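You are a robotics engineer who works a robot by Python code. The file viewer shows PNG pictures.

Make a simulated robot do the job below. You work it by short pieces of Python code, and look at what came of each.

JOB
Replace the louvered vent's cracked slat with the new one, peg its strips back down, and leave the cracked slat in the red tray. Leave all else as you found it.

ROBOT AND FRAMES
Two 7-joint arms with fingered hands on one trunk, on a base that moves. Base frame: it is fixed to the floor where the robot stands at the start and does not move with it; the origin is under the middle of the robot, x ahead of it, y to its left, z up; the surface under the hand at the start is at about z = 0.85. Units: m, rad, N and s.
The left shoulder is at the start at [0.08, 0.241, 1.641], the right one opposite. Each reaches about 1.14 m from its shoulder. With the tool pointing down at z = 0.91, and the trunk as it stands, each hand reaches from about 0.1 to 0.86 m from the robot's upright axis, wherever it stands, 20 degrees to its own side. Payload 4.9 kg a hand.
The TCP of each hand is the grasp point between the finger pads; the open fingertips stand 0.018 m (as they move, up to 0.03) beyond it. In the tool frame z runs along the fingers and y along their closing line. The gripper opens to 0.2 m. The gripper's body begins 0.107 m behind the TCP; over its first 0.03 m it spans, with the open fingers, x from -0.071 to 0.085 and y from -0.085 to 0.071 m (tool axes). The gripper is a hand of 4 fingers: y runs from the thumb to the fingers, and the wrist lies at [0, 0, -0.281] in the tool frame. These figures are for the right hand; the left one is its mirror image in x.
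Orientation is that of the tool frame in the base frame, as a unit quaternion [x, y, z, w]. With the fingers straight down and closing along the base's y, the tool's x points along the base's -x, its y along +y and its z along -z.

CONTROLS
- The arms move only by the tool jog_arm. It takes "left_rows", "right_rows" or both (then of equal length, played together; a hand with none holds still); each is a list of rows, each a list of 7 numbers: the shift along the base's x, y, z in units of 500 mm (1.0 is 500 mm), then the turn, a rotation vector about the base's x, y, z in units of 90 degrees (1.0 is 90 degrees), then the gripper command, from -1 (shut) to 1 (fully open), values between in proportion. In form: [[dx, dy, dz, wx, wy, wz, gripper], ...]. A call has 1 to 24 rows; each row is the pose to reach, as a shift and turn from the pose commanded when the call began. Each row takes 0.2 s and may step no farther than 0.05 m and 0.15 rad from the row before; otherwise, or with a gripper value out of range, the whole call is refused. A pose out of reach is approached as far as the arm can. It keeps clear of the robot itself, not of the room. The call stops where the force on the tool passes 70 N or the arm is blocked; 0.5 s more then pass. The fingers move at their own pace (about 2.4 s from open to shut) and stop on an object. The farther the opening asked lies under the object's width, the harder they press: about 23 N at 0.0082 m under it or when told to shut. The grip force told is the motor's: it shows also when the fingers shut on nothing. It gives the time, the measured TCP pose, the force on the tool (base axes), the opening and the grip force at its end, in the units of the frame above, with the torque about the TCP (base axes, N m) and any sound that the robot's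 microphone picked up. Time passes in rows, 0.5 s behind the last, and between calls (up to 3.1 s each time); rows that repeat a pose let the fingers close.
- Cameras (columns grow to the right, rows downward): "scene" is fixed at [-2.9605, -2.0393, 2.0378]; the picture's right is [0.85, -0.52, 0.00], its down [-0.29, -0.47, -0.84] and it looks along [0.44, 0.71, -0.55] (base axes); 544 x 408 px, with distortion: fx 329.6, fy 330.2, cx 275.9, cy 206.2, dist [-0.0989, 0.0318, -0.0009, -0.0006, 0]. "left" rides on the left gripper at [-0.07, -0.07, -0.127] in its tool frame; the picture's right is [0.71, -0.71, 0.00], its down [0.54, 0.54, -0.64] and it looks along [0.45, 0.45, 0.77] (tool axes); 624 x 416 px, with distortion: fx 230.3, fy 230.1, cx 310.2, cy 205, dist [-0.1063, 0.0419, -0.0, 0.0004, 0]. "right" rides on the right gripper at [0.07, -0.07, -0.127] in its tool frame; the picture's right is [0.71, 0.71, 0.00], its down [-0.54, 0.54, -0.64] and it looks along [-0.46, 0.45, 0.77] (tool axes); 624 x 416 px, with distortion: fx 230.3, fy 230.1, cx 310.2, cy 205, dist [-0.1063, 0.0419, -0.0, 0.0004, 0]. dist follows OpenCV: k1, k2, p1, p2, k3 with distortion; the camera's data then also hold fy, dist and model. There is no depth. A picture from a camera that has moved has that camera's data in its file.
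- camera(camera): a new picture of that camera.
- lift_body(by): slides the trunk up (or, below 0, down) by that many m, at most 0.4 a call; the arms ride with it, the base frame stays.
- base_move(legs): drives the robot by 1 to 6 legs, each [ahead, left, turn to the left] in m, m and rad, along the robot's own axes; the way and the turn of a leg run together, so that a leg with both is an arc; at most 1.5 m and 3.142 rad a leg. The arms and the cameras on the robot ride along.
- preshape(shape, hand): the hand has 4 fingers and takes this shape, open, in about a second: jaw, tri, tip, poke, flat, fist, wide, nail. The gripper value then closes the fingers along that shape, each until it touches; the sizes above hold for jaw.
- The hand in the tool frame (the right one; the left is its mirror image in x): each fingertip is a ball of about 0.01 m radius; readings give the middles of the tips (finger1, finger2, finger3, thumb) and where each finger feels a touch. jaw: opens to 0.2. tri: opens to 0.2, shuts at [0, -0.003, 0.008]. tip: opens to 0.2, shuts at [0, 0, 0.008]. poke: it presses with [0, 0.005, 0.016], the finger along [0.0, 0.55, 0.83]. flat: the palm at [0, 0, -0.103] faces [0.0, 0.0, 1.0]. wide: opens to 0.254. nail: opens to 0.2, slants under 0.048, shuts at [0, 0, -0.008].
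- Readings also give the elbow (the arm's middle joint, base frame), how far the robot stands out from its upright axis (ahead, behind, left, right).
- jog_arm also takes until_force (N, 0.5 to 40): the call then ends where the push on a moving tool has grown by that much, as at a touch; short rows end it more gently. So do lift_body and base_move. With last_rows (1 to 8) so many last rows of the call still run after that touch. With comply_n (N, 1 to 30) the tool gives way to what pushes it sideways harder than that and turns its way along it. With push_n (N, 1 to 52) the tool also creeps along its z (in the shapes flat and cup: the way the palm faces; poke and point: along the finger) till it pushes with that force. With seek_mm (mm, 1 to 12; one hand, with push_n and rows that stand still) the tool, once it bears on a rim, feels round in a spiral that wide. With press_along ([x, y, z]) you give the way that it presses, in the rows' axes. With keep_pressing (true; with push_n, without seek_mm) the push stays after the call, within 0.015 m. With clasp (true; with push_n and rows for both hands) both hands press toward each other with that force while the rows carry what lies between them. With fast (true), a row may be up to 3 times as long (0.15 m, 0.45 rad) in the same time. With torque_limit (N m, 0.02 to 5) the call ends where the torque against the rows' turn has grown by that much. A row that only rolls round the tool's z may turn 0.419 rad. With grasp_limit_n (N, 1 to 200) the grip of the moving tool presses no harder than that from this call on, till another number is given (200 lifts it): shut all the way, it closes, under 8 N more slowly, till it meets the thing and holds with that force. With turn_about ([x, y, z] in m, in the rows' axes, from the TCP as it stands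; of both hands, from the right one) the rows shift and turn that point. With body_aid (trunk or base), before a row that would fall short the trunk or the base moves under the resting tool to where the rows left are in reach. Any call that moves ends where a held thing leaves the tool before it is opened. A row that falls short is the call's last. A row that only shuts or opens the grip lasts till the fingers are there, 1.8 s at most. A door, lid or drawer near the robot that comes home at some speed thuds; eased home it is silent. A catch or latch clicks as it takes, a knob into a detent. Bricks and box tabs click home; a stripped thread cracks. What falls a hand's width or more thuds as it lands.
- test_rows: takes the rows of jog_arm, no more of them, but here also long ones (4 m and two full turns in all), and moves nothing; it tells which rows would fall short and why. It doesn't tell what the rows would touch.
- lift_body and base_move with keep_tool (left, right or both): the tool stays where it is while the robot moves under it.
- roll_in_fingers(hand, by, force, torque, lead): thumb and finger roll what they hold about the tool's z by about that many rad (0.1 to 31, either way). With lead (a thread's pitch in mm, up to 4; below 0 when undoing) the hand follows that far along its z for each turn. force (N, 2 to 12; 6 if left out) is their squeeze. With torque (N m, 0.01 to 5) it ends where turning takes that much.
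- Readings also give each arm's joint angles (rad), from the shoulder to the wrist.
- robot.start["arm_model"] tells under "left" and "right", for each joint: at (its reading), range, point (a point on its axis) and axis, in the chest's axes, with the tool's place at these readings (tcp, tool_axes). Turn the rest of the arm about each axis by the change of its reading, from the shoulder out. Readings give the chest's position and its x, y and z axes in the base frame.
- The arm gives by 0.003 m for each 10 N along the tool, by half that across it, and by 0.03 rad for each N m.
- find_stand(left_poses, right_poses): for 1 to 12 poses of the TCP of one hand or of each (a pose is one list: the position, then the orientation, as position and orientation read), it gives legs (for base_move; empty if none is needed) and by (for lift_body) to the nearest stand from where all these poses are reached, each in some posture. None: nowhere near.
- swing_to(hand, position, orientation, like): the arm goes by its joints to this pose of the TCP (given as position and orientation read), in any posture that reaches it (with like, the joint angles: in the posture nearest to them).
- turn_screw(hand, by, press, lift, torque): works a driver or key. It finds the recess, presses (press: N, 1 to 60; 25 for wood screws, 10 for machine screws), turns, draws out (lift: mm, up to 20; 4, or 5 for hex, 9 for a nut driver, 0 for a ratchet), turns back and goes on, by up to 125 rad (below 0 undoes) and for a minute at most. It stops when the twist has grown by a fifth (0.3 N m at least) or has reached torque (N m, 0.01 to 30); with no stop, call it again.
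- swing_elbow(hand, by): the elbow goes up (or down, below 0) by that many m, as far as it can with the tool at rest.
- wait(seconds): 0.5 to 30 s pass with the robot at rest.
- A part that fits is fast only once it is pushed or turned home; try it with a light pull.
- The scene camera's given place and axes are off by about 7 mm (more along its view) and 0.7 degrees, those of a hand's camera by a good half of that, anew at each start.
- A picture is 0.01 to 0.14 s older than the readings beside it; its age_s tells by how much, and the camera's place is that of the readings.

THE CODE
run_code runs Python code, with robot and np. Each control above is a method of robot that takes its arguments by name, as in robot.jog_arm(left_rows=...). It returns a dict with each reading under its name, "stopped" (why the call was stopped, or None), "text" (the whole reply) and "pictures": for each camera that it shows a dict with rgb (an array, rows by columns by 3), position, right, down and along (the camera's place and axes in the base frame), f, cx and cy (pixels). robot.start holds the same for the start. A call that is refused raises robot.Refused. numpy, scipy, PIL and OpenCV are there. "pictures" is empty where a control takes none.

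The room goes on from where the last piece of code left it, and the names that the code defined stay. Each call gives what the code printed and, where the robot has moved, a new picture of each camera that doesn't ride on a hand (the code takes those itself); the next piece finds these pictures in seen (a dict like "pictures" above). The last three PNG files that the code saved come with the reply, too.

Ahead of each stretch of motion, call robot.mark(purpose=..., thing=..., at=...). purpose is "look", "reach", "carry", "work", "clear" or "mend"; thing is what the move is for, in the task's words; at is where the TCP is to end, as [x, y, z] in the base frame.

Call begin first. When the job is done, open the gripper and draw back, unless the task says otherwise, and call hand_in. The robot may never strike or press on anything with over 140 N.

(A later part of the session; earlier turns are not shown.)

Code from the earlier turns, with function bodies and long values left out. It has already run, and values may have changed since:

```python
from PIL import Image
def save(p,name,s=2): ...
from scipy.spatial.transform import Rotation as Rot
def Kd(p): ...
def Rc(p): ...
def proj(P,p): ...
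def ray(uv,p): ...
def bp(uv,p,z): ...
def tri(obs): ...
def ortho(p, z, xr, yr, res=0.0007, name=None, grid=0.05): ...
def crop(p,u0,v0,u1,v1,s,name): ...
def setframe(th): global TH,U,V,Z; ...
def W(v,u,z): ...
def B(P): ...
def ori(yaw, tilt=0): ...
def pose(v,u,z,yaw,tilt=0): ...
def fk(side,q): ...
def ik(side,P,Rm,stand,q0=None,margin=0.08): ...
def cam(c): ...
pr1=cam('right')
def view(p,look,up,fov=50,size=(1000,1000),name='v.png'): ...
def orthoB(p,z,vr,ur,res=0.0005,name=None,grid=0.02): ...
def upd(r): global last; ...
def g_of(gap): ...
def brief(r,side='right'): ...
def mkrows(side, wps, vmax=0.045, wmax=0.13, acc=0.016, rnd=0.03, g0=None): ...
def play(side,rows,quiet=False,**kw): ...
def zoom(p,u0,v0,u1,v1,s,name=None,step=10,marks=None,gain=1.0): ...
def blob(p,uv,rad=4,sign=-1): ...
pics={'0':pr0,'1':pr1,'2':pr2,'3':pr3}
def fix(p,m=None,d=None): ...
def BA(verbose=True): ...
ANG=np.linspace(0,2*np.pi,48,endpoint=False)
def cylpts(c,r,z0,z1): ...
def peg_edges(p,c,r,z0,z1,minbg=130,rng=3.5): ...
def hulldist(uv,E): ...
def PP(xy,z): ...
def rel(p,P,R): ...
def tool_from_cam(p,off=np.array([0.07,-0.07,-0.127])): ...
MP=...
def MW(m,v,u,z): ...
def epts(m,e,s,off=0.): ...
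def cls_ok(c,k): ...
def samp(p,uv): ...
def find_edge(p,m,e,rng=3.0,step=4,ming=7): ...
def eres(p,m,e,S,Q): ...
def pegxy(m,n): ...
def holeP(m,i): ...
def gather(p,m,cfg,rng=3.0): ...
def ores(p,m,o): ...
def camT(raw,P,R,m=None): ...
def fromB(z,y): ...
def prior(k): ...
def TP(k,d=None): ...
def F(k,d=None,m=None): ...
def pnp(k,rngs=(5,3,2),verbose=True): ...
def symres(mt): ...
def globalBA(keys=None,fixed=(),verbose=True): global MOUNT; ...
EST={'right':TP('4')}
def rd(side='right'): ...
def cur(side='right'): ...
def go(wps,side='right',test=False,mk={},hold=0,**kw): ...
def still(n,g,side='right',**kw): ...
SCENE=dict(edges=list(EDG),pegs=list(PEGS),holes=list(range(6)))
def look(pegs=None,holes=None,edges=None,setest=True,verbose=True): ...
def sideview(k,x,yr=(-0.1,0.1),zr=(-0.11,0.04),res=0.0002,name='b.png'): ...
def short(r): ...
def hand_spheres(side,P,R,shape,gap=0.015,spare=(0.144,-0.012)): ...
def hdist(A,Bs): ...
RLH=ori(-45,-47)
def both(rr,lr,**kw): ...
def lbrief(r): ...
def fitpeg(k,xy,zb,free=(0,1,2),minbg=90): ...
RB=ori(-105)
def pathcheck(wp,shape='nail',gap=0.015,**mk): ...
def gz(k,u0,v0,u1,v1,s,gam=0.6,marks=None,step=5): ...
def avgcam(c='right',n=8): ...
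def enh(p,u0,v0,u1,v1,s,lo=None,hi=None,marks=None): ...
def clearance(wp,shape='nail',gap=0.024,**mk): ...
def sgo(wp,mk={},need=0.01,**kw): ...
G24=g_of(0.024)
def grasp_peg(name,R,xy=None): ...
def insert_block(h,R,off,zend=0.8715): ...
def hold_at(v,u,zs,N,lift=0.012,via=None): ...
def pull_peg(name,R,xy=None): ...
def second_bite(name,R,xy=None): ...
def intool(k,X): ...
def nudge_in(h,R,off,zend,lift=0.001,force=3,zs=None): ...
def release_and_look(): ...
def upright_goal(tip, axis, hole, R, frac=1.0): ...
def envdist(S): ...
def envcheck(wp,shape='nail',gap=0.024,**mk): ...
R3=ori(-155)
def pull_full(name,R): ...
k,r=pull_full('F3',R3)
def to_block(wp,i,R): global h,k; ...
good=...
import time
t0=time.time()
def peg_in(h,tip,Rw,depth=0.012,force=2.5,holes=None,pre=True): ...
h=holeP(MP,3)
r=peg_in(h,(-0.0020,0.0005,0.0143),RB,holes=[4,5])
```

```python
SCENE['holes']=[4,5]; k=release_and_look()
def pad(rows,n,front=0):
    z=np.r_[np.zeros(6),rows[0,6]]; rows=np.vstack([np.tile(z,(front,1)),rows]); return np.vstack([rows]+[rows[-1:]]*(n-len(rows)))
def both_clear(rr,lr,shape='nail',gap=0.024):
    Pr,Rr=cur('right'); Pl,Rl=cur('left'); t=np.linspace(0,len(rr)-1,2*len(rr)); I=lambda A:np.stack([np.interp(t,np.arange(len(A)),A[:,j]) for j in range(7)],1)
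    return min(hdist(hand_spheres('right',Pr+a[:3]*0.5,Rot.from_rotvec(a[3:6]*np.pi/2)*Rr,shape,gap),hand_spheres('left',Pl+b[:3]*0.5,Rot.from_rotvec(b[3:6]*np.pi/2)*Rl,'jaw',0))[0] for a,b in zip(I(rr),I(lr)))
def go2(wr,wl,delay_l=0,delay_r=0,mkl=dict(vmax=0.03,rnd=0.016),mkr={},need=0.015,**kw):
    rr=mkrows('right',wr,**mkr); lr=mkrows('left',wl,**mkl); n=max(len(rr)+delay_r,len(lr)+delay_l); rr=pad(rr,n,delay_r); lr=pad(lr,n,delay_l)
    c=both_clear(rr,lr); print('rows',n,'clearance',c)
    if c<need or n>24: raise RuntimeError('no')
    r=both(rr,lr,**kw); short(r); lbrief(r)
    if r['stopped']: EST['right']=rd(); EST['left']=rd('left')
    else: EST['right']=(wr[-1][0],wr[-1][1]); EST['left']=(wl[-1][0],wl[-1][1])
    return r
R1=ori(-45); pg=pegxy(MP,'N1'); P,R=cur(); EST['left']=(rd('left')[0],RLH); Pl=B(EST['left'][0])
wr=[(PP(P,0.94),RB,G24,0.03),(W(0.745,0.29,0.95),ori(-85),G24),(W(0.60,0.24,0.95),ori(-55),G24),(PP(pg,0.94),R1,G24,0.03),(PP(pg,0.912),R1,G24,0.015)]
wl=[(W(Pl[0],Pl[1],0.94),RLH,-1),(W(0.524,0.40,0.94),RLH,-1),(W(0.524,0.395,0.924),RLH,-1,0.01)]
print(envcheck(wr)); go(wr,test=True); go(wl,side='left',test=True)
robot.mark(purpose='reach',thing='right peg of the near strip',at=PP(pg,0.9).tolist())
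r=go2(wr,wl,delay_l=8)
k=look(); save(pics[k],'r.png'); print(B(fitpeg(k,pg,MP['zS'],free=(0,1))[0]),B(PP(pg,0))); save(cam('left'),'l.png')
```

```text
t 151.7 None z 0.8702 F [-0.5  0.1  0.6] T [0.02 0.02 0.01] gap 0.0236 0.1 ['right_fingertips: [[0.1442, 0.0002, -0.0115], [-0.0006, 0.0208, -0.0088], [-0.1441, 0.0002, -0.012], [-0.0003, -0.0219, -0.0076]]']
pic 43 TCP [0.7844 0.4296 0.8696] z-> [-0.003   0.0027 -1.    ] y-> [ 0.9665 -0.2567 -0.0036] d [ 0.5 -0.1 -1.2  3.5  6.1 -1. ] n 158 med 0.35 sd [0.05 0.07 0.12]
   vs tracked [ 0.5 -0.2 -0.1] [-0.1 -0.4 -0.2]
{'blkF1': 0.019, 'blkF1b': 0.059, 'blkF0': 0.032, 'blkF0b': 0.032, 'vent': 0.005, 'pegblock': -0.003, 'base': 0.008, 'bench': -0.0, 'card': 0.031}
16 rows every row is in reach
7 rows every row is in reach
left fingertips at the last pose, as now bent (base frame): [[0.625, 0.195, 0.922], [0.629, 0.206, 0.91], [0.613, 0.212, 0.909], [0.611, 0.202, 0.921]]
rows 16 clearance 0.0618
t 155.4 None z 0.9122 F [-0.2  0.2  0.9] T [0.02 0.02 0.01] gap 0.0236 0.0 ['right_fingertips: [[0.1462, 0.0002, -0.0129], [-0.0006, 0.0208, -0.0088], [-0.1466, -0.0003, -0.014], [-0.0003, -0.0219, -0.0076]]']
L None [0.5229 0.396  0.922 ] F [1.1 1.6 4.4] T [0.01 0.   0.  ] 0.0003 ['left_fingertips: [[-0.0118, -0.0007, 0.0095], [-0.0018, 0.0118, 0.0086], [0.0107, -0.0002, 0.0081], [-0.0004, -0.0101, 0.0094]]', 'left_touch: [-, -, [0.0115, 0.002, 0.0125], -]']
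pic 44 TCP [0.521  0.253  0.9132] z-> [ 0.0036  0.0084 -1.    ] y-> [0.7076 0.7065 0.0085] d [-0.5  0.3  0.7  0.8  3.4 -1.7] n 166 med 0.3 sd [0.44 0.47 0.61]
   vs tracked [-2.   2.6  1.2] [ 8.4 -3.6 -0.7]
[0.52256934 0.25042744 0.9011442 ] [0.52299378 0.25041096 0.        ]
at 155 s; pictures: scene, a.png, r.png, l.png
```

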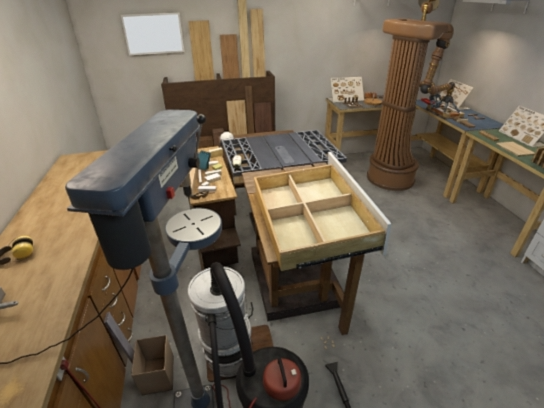

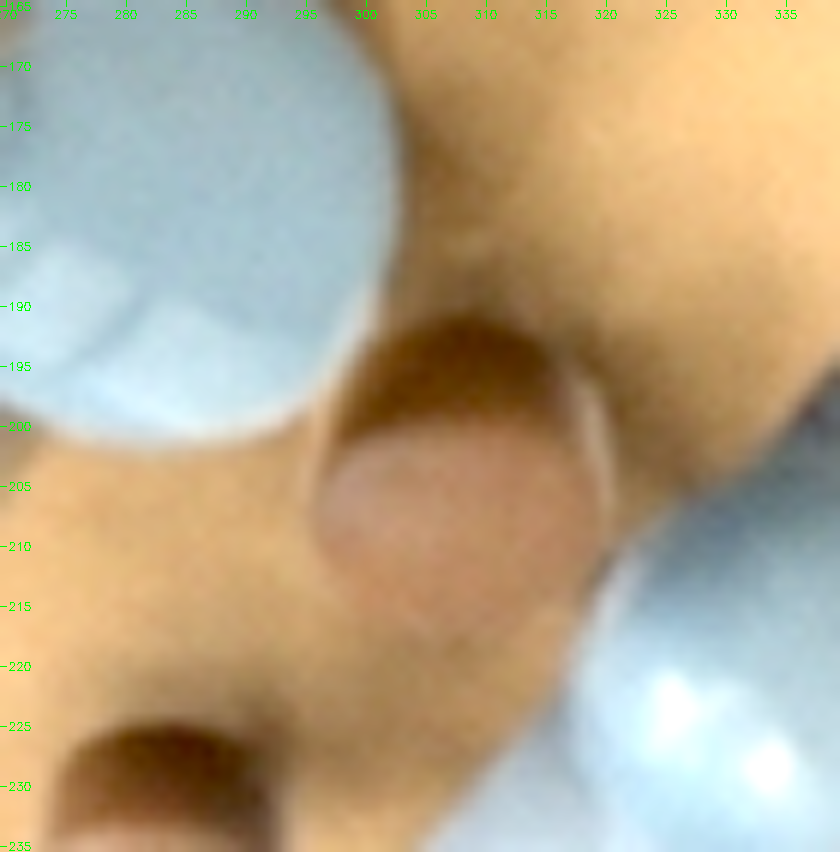

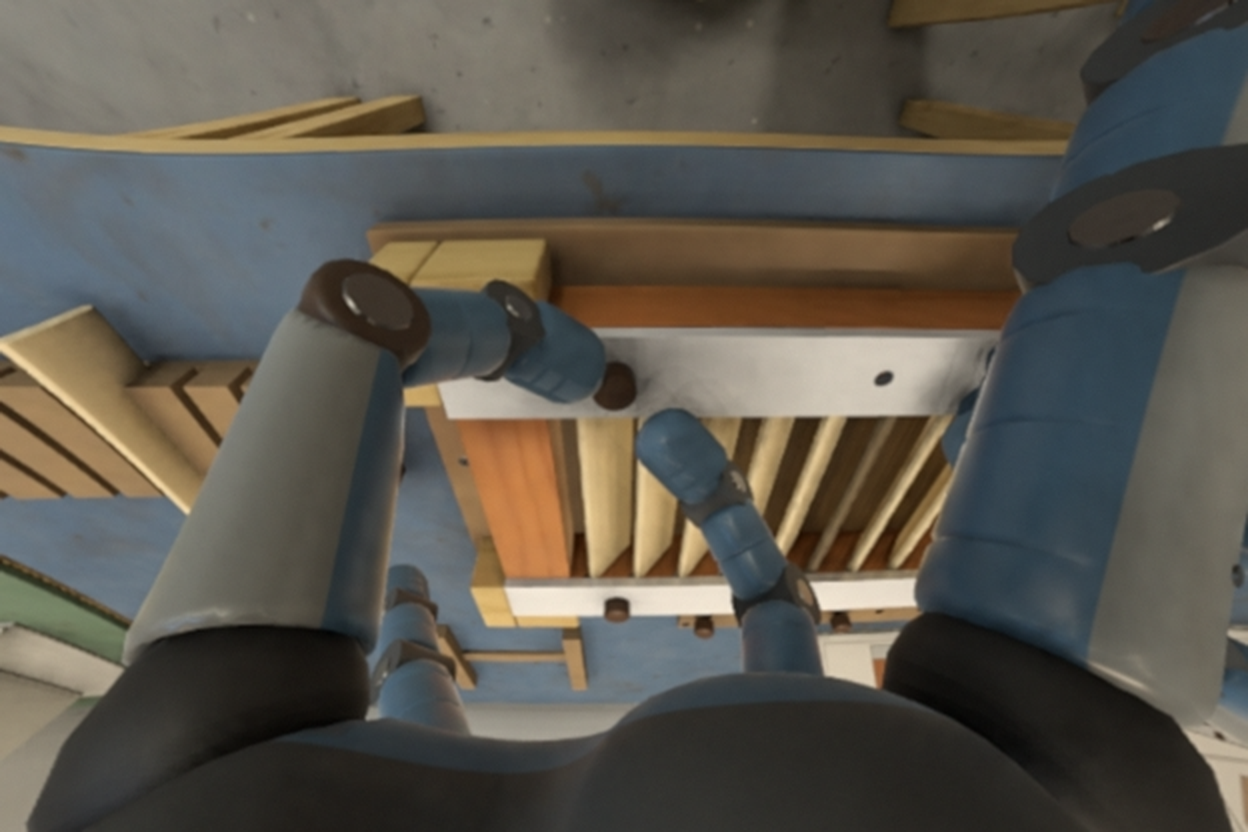

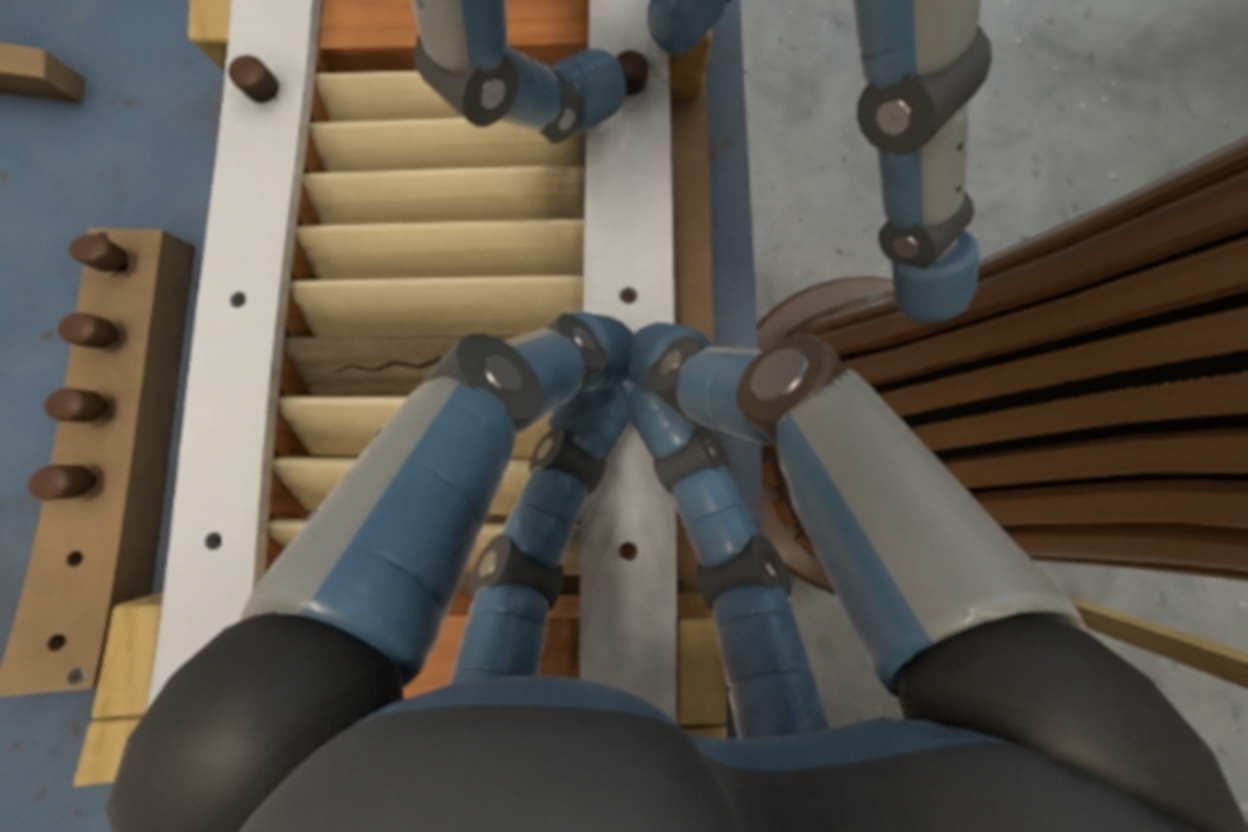

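```python
robot.mark(purpose='work',thing='frame of the louvered vent',at=W(0.524,0.395,0.92).tolist())
r=still(2,-1,side='left',quiet=True,push_n=18,press_along=[0,0,-1],keep_pressing=True); lbrief(r)
k,r=pull_full('N1',R1)
R5=ori(-75)
if 'pop' in r['text']:
    P,R=cur(); to_block([(PP(P,0.95),R1,-1,0.02),(W(0.66,0.25,0.96),ori(-62),-1),(W(0.775,0.35,0.955),R5,-1)],4,R5)
```

```text
L None [0.5227 0.397  0.9211] F [-1.   2.2 10.5] T [ 0.06  0.06 -0.01] 0.0002 ['left_fingertips: [[-0.0122, -0.0024, 0.0087], [-0.0017, 0.0107, 0.0081], [0.0093, -0.0018, 0.0079], [0.0, -0.0105, 0.0091]]', 'left_touch: [-, [0.0008, 0.0116, 0.0121], [0.0122, -0.0003, 0.012], -]']
t 158.1 None z 0.8989 F [0.3 0.1 7.2] T [-0.02 -0.01  0.04] gap 0.0155 22.9 ['right_fingertips: [[0.1451, 0.0005, -0.0123], [0.0, 0.0158, -0.0101], [-0.1439, -0.0002, -0.0106], [-0.0001, -0.015, -0.0103]]', 'right_touch: [-, [0.0011, 0.0094, -0.0077], -, [0.0011, -0.0103, -0.0076]]']
t 159.2 None z 0.9074 F [ 0.4 -0.5 -2.7] T [ 0.    0.   -0.01] gap 0.0098 22.6 ['right_fingertips: [[0.1218, -0.0003, 0.0041], [-0.0001, 0.0144, -0.0096], [-0.1172, -0.0003, 0.0065], [-0.0003, -0.0128, -0.0092]]', 'right_touch: [-, [0.0005, 0.0079, -0.0005], -, [0.0016, -0.0075, 0.0003]]']
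t 160.9 None z 0.909 F [ 0.3  0.2 -0.6] T [ 0.03 -0.01 -0.01] gap 0.0219 0.0 ['right_fingertips: [[0.1461, -0.0006, -0.0129], [-0.0002, 0.021, -0.0079], [-0.1474, -0.0007, -0.0137], [0.0001, -0.0212, -0.0078]]']
t 161.8 None z 0.9027 F [-0.   0.6 -0.5] T [0.03 0.04 0.02] gap 0.022 0.0 ['right_fingertips: [[0.1461, -0.0006, -0.0129], [-0.0002, 0.021, -0.0079], [-0.1464, 0.0002, -0.0132], [0.0001, -0.0212, -0.0078]]', 'right_touch: [-, -, -, [-0.0004, -0.0206, 0.0023]]']
t 163.3 None z 0.899 F [ 0.9 -0.7  1.3] T [0.   0.02 0.03] gap 0.014 17.4 ['right_fingertips: [[0.1286, 0.0, 0.0009], [0.0004, 0.0153, -0.0084], [-0.1269, -0.0005, 0.0], [0.0005, -0.0142, -0.0083]]', 'right_touch: [-, [0.0005, 0.0085, -0.0081], -, [0.0017, -0.009, -0.0082]]']
t 164.8 None z 0.9099 F [-0.3  0.2  0.6] T [ 0.   -0.01 -0.04] gap 0.0108 10.4 ['right_fingertips: [[0.1152, 0.0003, 0.0065], [-0.0007, 0.015, -0.0078], [-0.1145, -0.0003, 0.0067], [-0.0005, -0.0135, -0.0089]]', 'right_touch: [-, [0.0006, 0.0088, -0.0085], -, [0.0009, -0.0081, -0.0094]]', 'heard: pop']
L None [0.5234 0.3958 0.922 ] F [-2.2 -0.1 18. ] T [-0.    0.06 -0.01] 0.0004 ['left_fingertips: [[-0.0117, -0.0012, 0.0093], [0.0006, 0.0103, 0.008], [0.0085, 0.0011, 0.0081], [-0.0003, -0.012, 0.0087]]', 'left_touch: [-, [0.0044, 0.0112, 0.0112], [0.0118, 0.0055, 0.0111], -]']
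pic 45 TCP [0.5231 0.2485 0.9112] z-> [ 3.4e-03 -3.0e-04 -1.0e+00] y-> [0.7081 0.7061 0.0021] d [ 0.1 -0.3  0.9 -0.5  2.8 -1.9] n 155 med 0.31 sd [0.46 0.48 0.62]
   vs tracked [ 0.1 -2.  -0.8] [-0.3 -3.4 -1.5]
{'blkF1': 0.017, 'blkF1b': 0.03, 'blkF0': 0.041, 'blkF0b': 0.039, 'vent': 0.006, 'pegblock': 0.013, 'base': 0.032, 'bench': 0.029, 'card': 0.046}
Traceback (most recent call last):
  File "code63", line 7, in <module>
    P,R=cur(); to_block([(PP(P,0.95),R1,-1,0.02),(W(0.66,0.25,0.96),ori(-62),-1),(W(0.775,0.35,0.955),R5,-1)],4,R5)
               ~~~~~~~~^^^^^^^^^^^^^^^^^^^^^^^^^^^^^^^^^^^^^^^^^^^^^^^^^^^^^^^^^^^^^^^^^^^^^^^^^^^^^^^^^^^^^^^^^^^^
  File "code59", line 25, in to_block
    r=sgo(wp,quiet=True); short(r)
  File "code40", line 9, in sgo
    if c<need: raise RuntimeError('hands too near: %.3f'%c)
               ^^^^^^^^^^^^^^^^^^^^^^^^^^^^^^^^^^^^^^^^^^^^
RuntimeError: hands too near: 0.003
at 165 s; pictures: scene, a.png
```

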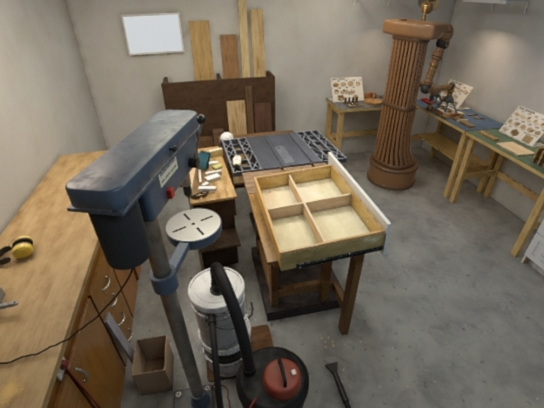

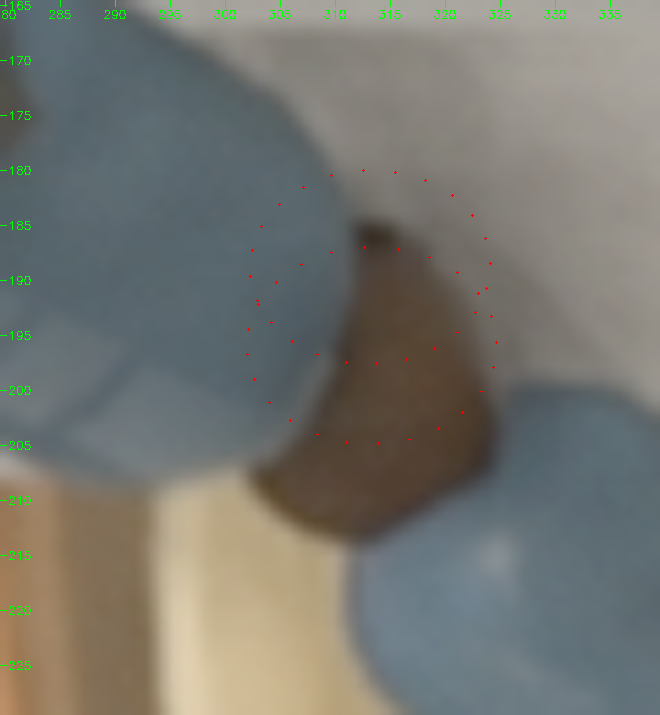

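```python
def to_block(wp,i,R,off=(0,0)):
    global h,k
    h=holeP(MP,i); robot.mark(purpose='carry',thing='peg to the peg block',at=(h+Z*0.003).tolist()); o=R.apply([off[0],off[1],0])
    wp=wp+[(h-o+Z*0.07,R,-1,0.03),(h-o+Z*0.029,R,-1,0.012)]
    e=envcheck(wp,gap=0.012); print(e); assert e['card']>0.008
    r=sgo(wp,quiet=True,need=0.015); short(r)
    k=look(holes=range(i+1,6)); Image.fromarray(enh(pics[k],292,165,328,222,18,marks=proj(h,F(k)))).save('b.png'); print(proj(h,F(k)),intool(k,h))
P,R=cur(); to_block([(PP(P,0.95),R1,-1,0.02),(W(0.62,0.21,0.96),ori(-55),-1),(W(0.73,0.24,0.96),ori(-70),-1),(W(0.78,0.35,0.955),R5,-1)],4,R5,off=(0.001,0.001))
```

```text
{'blkF1': 0.019, 'blkF1b': 0.028, 'blkF0': 0.055, 'blkF0b': 0.047, 'vent': 0.006, 'pegblock': 0.013, 'base': 0.032, 'bench': 0.029, 'card': 0.045}
t 168.9 None z 0.8983 F [0.7 1.2 0.6] T [-0.    0.06 -0.01] gap 0.0105 9.8 ['right_fingertips: [[0.113, 0.0, 0.0072], [-0.0007, 0.015, -0.0078], [-0.1145, -0.0003, 0.0067], [-0.0001, -0.0148, -0.0081]]', 'right_touch: [-, [0.0002, 0.0082, -0.0082], -, [0.0008, -0.0077, -0.0077]]']
pic 46 TCP [0.781  0.4635 0.8977] z-> [ 0.0011 -0.0051 -1.    ] y-> [ 9.648e-01  2.628e-01 -3.000e-04] d [ 0.   0.  -0.5 -3.4 -0.7 -1.5] n 183 med 0.39 sd [0.06 0.07 0.16]
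   vs tracked [-0.5  0.3 -0.4] [-5.1 -1.1  4.1]
[312.25113454 174.88343055] [ 0.7  1.4 28.6]
at 169 s; pictures: scene, b.png
```

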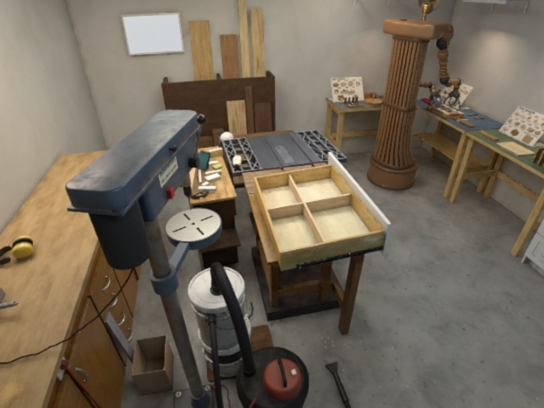

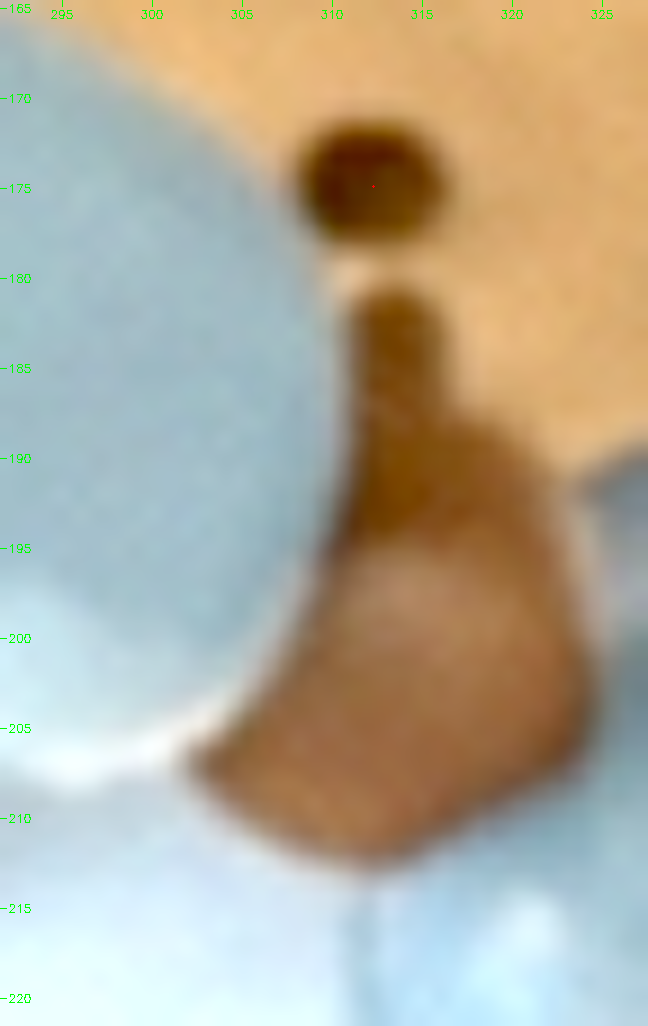

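```python
def tip_from_px(uv,z):
    c=camT(pr1,np.zeros(3),Rot.identity()); return bp(uv,c,z)
tip=tip_from_px((313.4,183.1),0.0168); print(tip.round(4),tip_from_px((310.4,186.3),0.015).round(4))
r=peg_in(h,tip,R5,holes=[5])
```

```text
[0.0015 0.0017 0.0168] [-0.0012  0.0012  0.015 ]
pic 47 TCP [0.7818 0.463  0.8887] z-> [ 0.0063 -0.001  -1.    ] y-> [0.9648 0.2628 0.0058] d [ 0.3 -0.6 -0.4 -5.4 -1.6 -2.5] n 161 med 0.43 sd [0.06 0.07 0.17]
   vs tracked [ 0.7  0.5 -0.7] [-1.  -6.3  4.1]
tip to hole [-0.8 -0.5 -2.8]
t 172.2 stopped in row 8 (right hand): the force on the tool changed by as much as was asked; the commanded pose now lies on the row's line, as far along as the tool got z 0.8843 F [ 0.8 -0.2  0.7] T [-0.04 -0.    0.  ] gap 0.0106 13.7 ['right_fingertips: [[0.1156, 0.0004, 0.0062], [-0.0007, 0.015, -0.0078], [-0.115, 0.0004, 0.0062], [0.0, -0.0138, -0.0087]]', 'right_touch: [-, [0.0011, 0.0077, -0.0081], -, [0.0003, -0.0068, -0.0096]]']
pic 48 TCP [0.7809 0.4631 0.8836] z-> [ 5.7e-03  1.0e-04 -1.0e+00] y-> [0.9649 0.2626 0.0056] d [ 1.3  0.9 -0.4 -3.9 -1.1 -1.5] n 166 med 0.45 sd [0.06 0.07 0.16]
   vs tracked [ 1.6  0.3 -0.7] [-2.5 -2.1 -2. ]
[312.75745926 185.32753064] [ 0.9  1.6 14.5]
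at 172 s; pictures: scene, b.png
```

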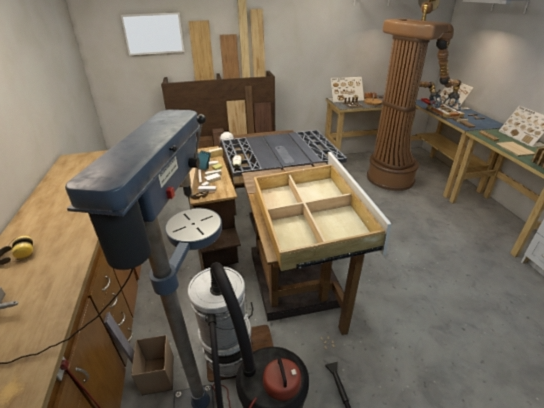

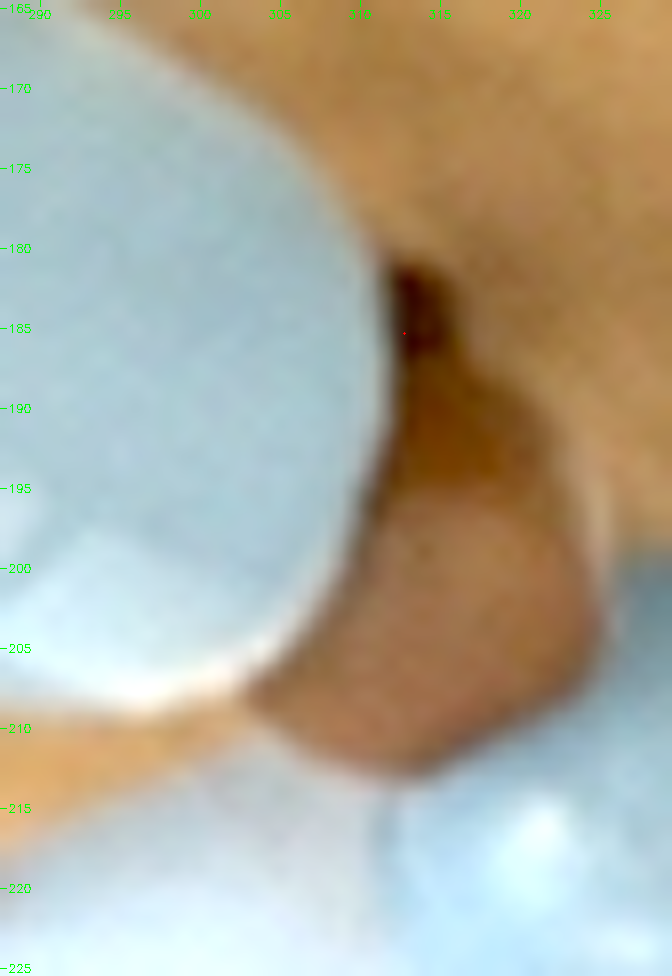

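```python
pa=avgcam(n=6); k=str(len(pics)-1)
ring=np.array([h+0.00325*(np.cos(a)*V+np.sin(a)*U) for a in ANG[::3]])
Image.fromarray(np.hstack([enh(pa,302,168,326,196,26,marks=proj(ring,F(k)),lo=15,hi=90),enh(pics['47'],302,168,326,196,26,marks=proj(ring,F('47'))),enh(pics['46'],302,168,326,196,26,marks=proj(ring,F('46')))])).save('a.png')
Image.fromarray(enh(pa,290,20,470,230,5,marks=proj(np.array([holeP(MP,i) for i in range(6)]),F(k)))).save('b.png')
r=upd(robot.wait(seconds=0.5)); short(r)
```

```text
t 172.7 None z 0.8843 F [ 0.9 -0.   0.3] T [ 0.02 -0.03  0.02] gap 0.011 10.4 ['right_fingertips: [[0.1155, 0.0003, 0.0057], [-0.0007, 0.015, -0.0078], [-0.1145, -0.0005, 0.0072], [-0.0007, -0.0148, -0.0094]]', 'right_touch: [-, [0.0006, 0.0082, -0.0076], -, [0.0014, -0.0084, -0.009]]']
at 173 s; pictures: scene, a.png, b.png
```

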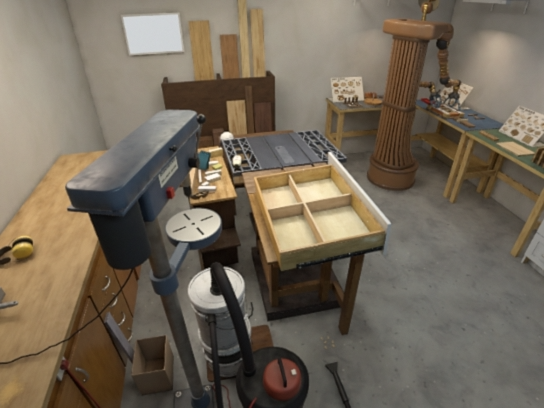

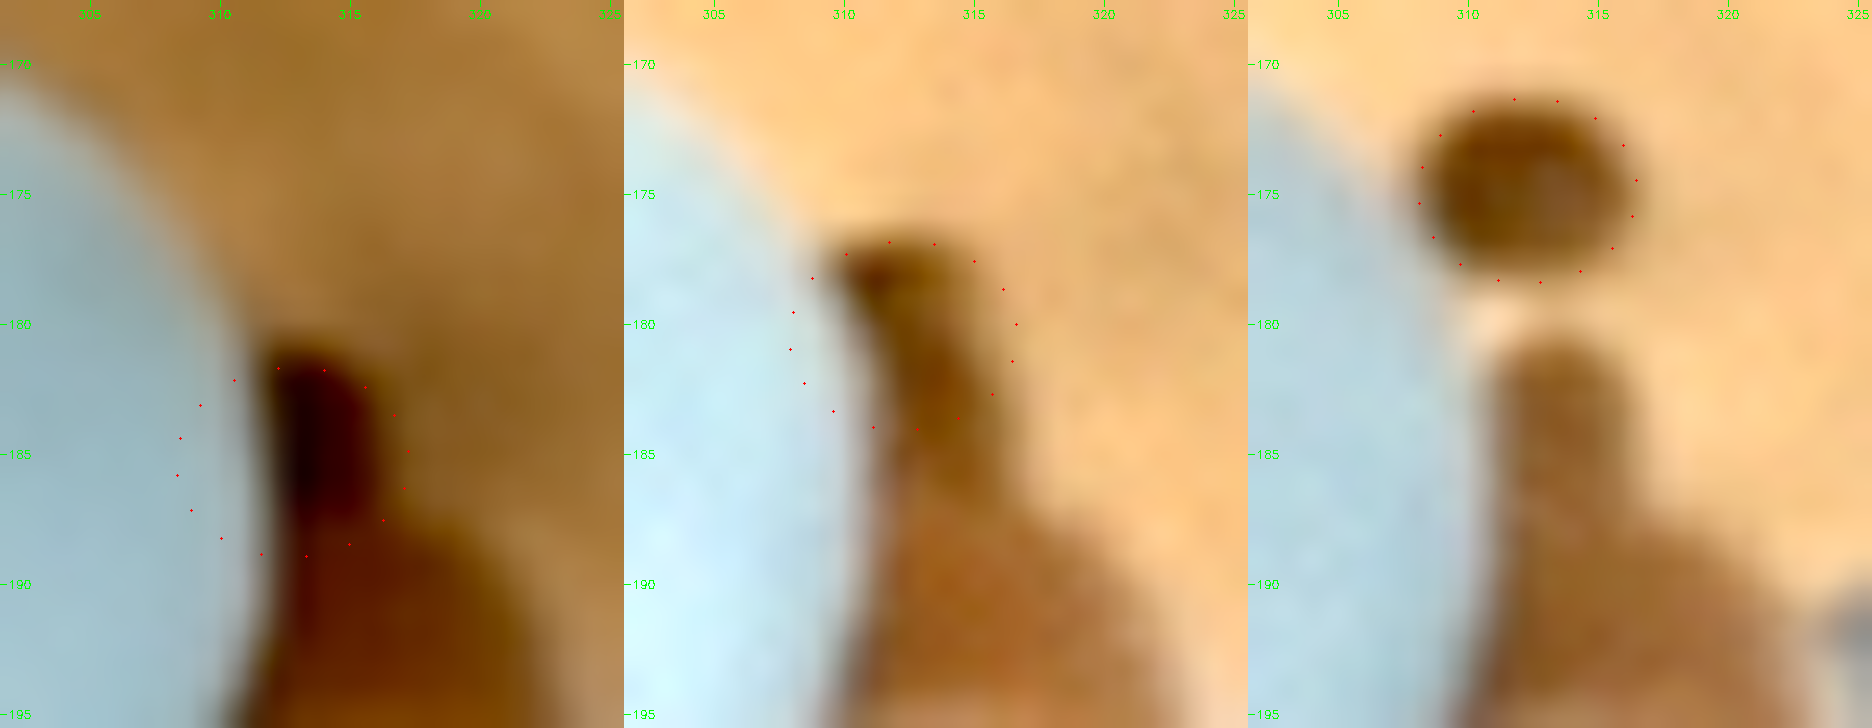

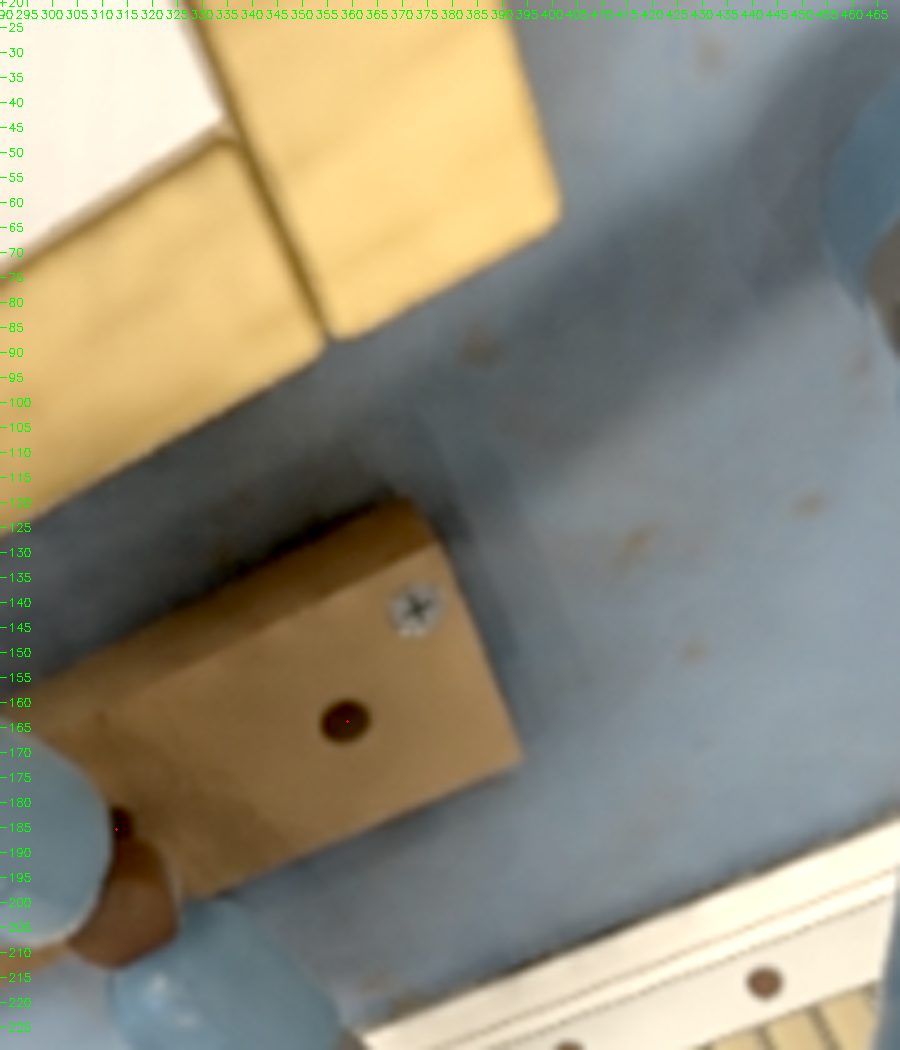

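```python
P,R=cur(); T=P+R.apply([-0.0008,0.0001,0])
r=go([(T+Z*0.0004,R,-1,0.001),(T-Z*0.003,R,-1,0.0012),(T-Z*0.0105,R,-1,0.003)],until_force=4,mk=dict(rnd=0.0006,acc=0.004),quiet=True); short(r)
k=look(holes=[5]); print(intool(k,h)); Image.fromarray(enh(pics[k],288,165,330,226,16,marks=proj(h,F(k)))).save('b.png')
```

```text
t 174.4 stopped in row 6 (right hand): the force on the tool changed by as much as was asked; the commanded pose now lies on the row's line, as far along as the tool got z 0.8835 F [-0.6 -0.3  2. ] T [-0.   -0.02  0.  ] gap 0.0105 18.0 ['right_fingertips: [[0.116, -0.0006, 0.0061], [-0.0007, 0.015, -0.0078], [-0.1159, 0.0004, 0.0051], [0.0004, -0.014, -0.0091]]', 'right_touch: [-, [0.0009, 0.009, -0.0093], -, [0.0011, -0.0064, -0.0089]]']
pic 49 TCP [0.7815 0.4622 0.8832] z-> [ 0.0052  0.0027 -1.    ] y-> [0.9647 0.2633 0.0058] d [ 0.1 -0.1 -0.7 -1.2 -1.9 -1.3] n 162 med 0.48 sd [0.06 0.07 0.17]
   vs tracked [ 1.1 -0.5 -0.3] [ 0.2 -1.6 -2.7]
[ 1.9  1.2 14.1]
at 174 s; pictures: scene, b.png
```

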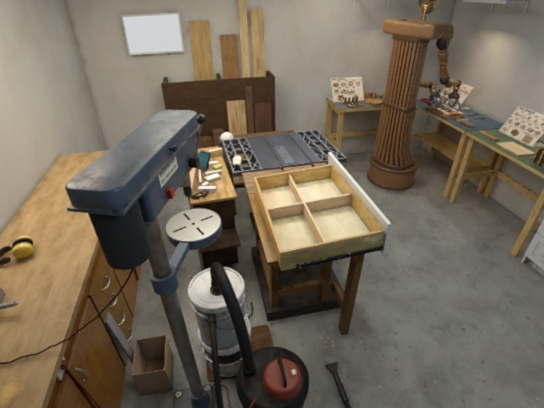

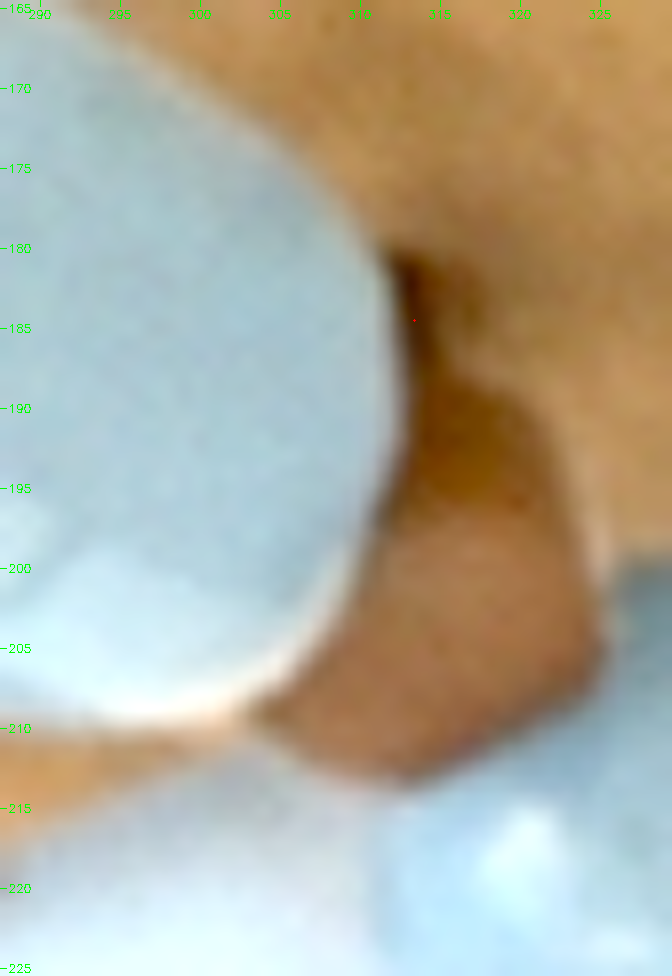

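```python
robot.mark(purpose='mend',thing='peg to the peg block',at=(h+Z*0.003).tolist())
P,R=cur()
go([(P+Z*0.003,R,-1,0.003),(P+Z*0.013+R.apply([0,0.002,0]),R,-1,0.005)],mk=dict(rnd=0.001,acc=0.004),quiet=True)
k=look(holes=[5]); print(proj(h,F(k)),intool(k,h))
Image.fromarray(np.hstack([enh(pics[kk],296,168,330,218,20,marks=proj(h,F(kk))) for kk in ('46',k)])).save('b.png')
```

```text
pic 50 TCP [0.7839 0.4632 0.8953] z-> [ 0.0073  0.0013 -1.    ] y-> [0.9647 0.2632 0.0074] d [ 0.8  1.  -1.1 -3.5 -3.3 -0.6] n 170 med 0.46 sd [0.06 0.08 0.17]
   vs tracked [ 0.4  0.5 -0.9] [-1.5 -2.1 -0.1]
[310.4318409  173.65891977] [ 1.6 -1.4 26.2]
at 176 s; pictures: scene, b.png
```

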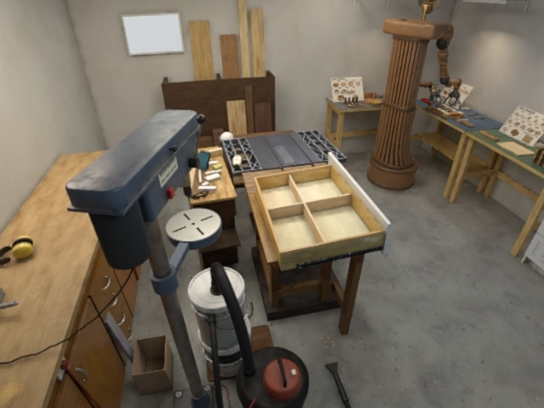

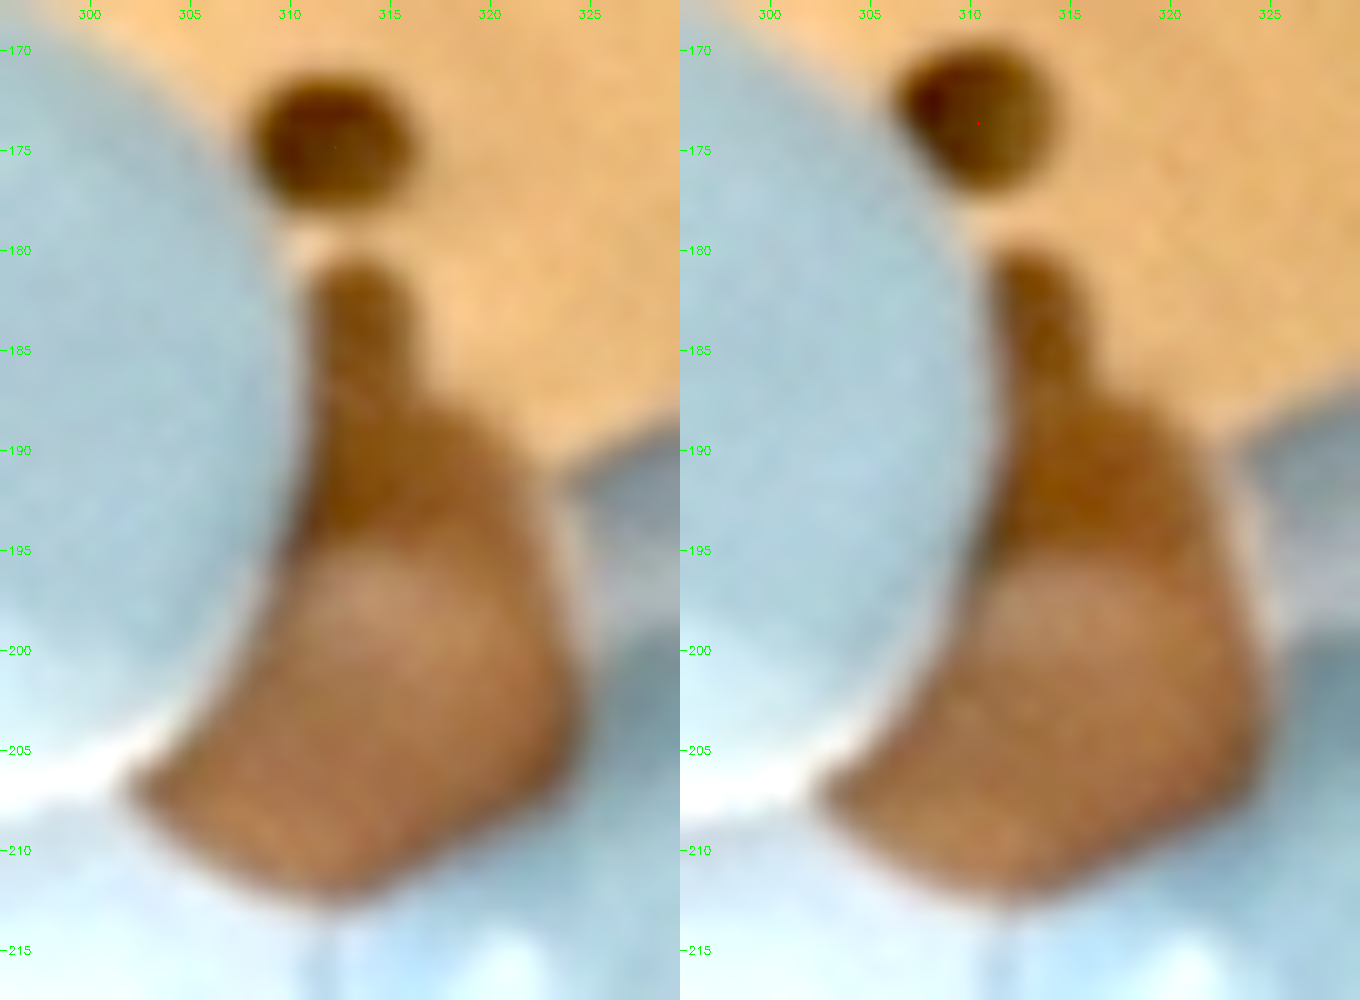

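```python
tip=tip_from_px((312.9,182.9),0.0148); print(tip.round(4))
r=peg_in(h,tip,R5,holes=[5],depth=0.0115)
```

```text
[0.0023 0.0003 0.0148]
pic 51 TCP [0.7824 0.4619 0.8876] z-> [-4.3e-03 -1.0e-04 -1.0e+00] y-> [ 0.9672  0.2541 -0.0042] d [-0.2  0.8 -0.2 -6.2 -1.8 -0.3] n 159 med 0.53 sd [0.06 0.07 0.2 ]
   vs tracked [-0.2 -0.2  0.2] [-0.1  4.3 -4.8]
tip to hole [ 0.2  0.2 -3.7]
t 178.8 None z 0.8722 F [-0.7 -0.2  0.4] T [-0.05 -0.01  0.02] gap 0.01 10.4 ['right_fingertips: [[0.1159, -0.0001, 0.0078], [-0.0007, 0.015, -0.0078], [-0.1163, -0.0004, 0.0061], [-0.0002, -0.0149, -0.008]]', 'right_touch: [-, [0.0016, 0.008, -0.0077], -, [0.0007, -0.008, -0.0084]]']
pic 52 TCP [0.7824 0.4618 0.8723] z-> [-0.0038  0.0079 -1.    ] y-> [ 0.9666  0.2562 -0.0017] d [ 0.4  0.3 -0.1  0.9 -5.2  1. ] n 156 med 0.4 sd [0.06 0.07 0.14]
   vs tracked [-0.3 -0.3 -0.1] [ 8.  -0.5  2.1]
[313.61718785 192.6314034 ] [2.5 0.6 3.2]
at 179 s; pictures: scene, b.png
```

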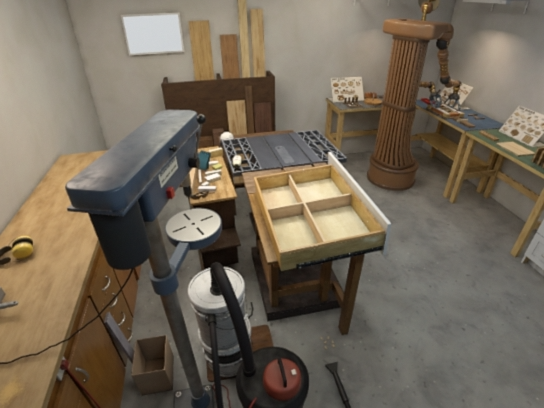

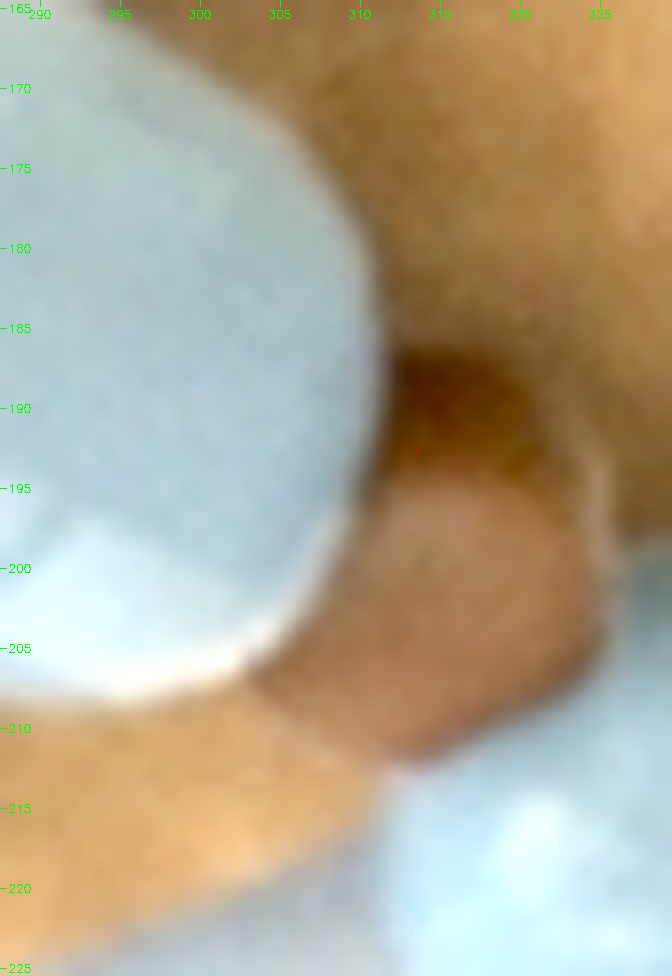

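```python
SCENE['holes']=[5]; k=release_and_look()
R1=ori(-30); pg=pegxy(MP,'F1'); P,R=cur(); EST['left']=(rd('left')[0],RLH); Pl=B(EST['left'][0])
pgo=PP(pg,0)-R1.apply([0.0012,0,0])
wr=[(PP(P,0.94),R5,G24,0.03),(W(0.765,0.30,0.95),ori(-60),G24),(PP(pgo,0.945),R1,G24,0.03),(PP(pgo,0.912),R1,G24,0.015)]
wl=[(W(Pl[0],Pl[1]+0.005,0.945),RLH,-1),(W(0.60,0.42,0.95),RLH,-1),(W(0.689,0.402,0.942),RLH,-1),(W(0.69,0.40,0.9245),RLH,-1,0.01)]
print(envcheck(wr)); go(wr,test=True); go(wl,side='left',test=True)
robot.mark(purpose='reach',thing='right peg of the far strip',at=PP(pg,0.9).tolist())
r=go2(wr,wl,delay_l=5)
k=look(); save(pics[k],'r.png'); print(B(fitpeg(k,pg,MP['zS'],free=(0,1))[0]),B(PP(pg,0)))
```

```text
t 180.3 None z 0.8722 F [-0.1  0.3  0.3] T [-0.    0.01  0.02] gap 0.024 0.0 ['right_fingertips: [[0.1453, 0.0004, -0.0124], [0.0005, 0.0215, -0.0081], [-0.144, -0.0003, -0.012], [-0.0008, -0.0217, -0.0081]]']
pic 53 TCP [0.7823 0.4617 0.8723] z-> [-0.0029  0.0079 -1.    ] y-> [ 9.667e-01  2.561e-01 -7.000e-04] d [ 0.4  0.3 -0.1  0.6 -6.   0.9] n 160 med 0.28 sd [0.06 0.07 0.12]
   vs tracked [-0.1 -0.1 -0. ] [ 0.  -1.  -0.1]
{'blkF1': 0.016, 'blkF1b': 0.024, 'blkF0': 0.024, 'blkF0b': 0.027, 'vent': -0.008, 'pegblock': -0.001, 'base': 0.016, 'bench': 0.002, 'card': 0.029}
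16 rows every row is in reach
9 rows every row is in reach
left fingertips at the last pose, as now bent (base frame): [[0.783, 0.148, 0.918], [0.787, 0.159, 0.907], [0.773, 0.163, 0.907], [0.769, 0.153, 0.917]]
rows 16 clearance 0.0048
Traceback (most recent call last):
  File "code70", line 9, in <module>
    r=go2(wr,wl,delay_l=5)
  File "code62", line 11, in go2
    if c<need or n>24: raise RuntimeError('no')
                       ^^^^^^^^^^^^^^^^^^^^^^^^
RuntimeError: no
at 180 s; pictures: scene, a.png
```

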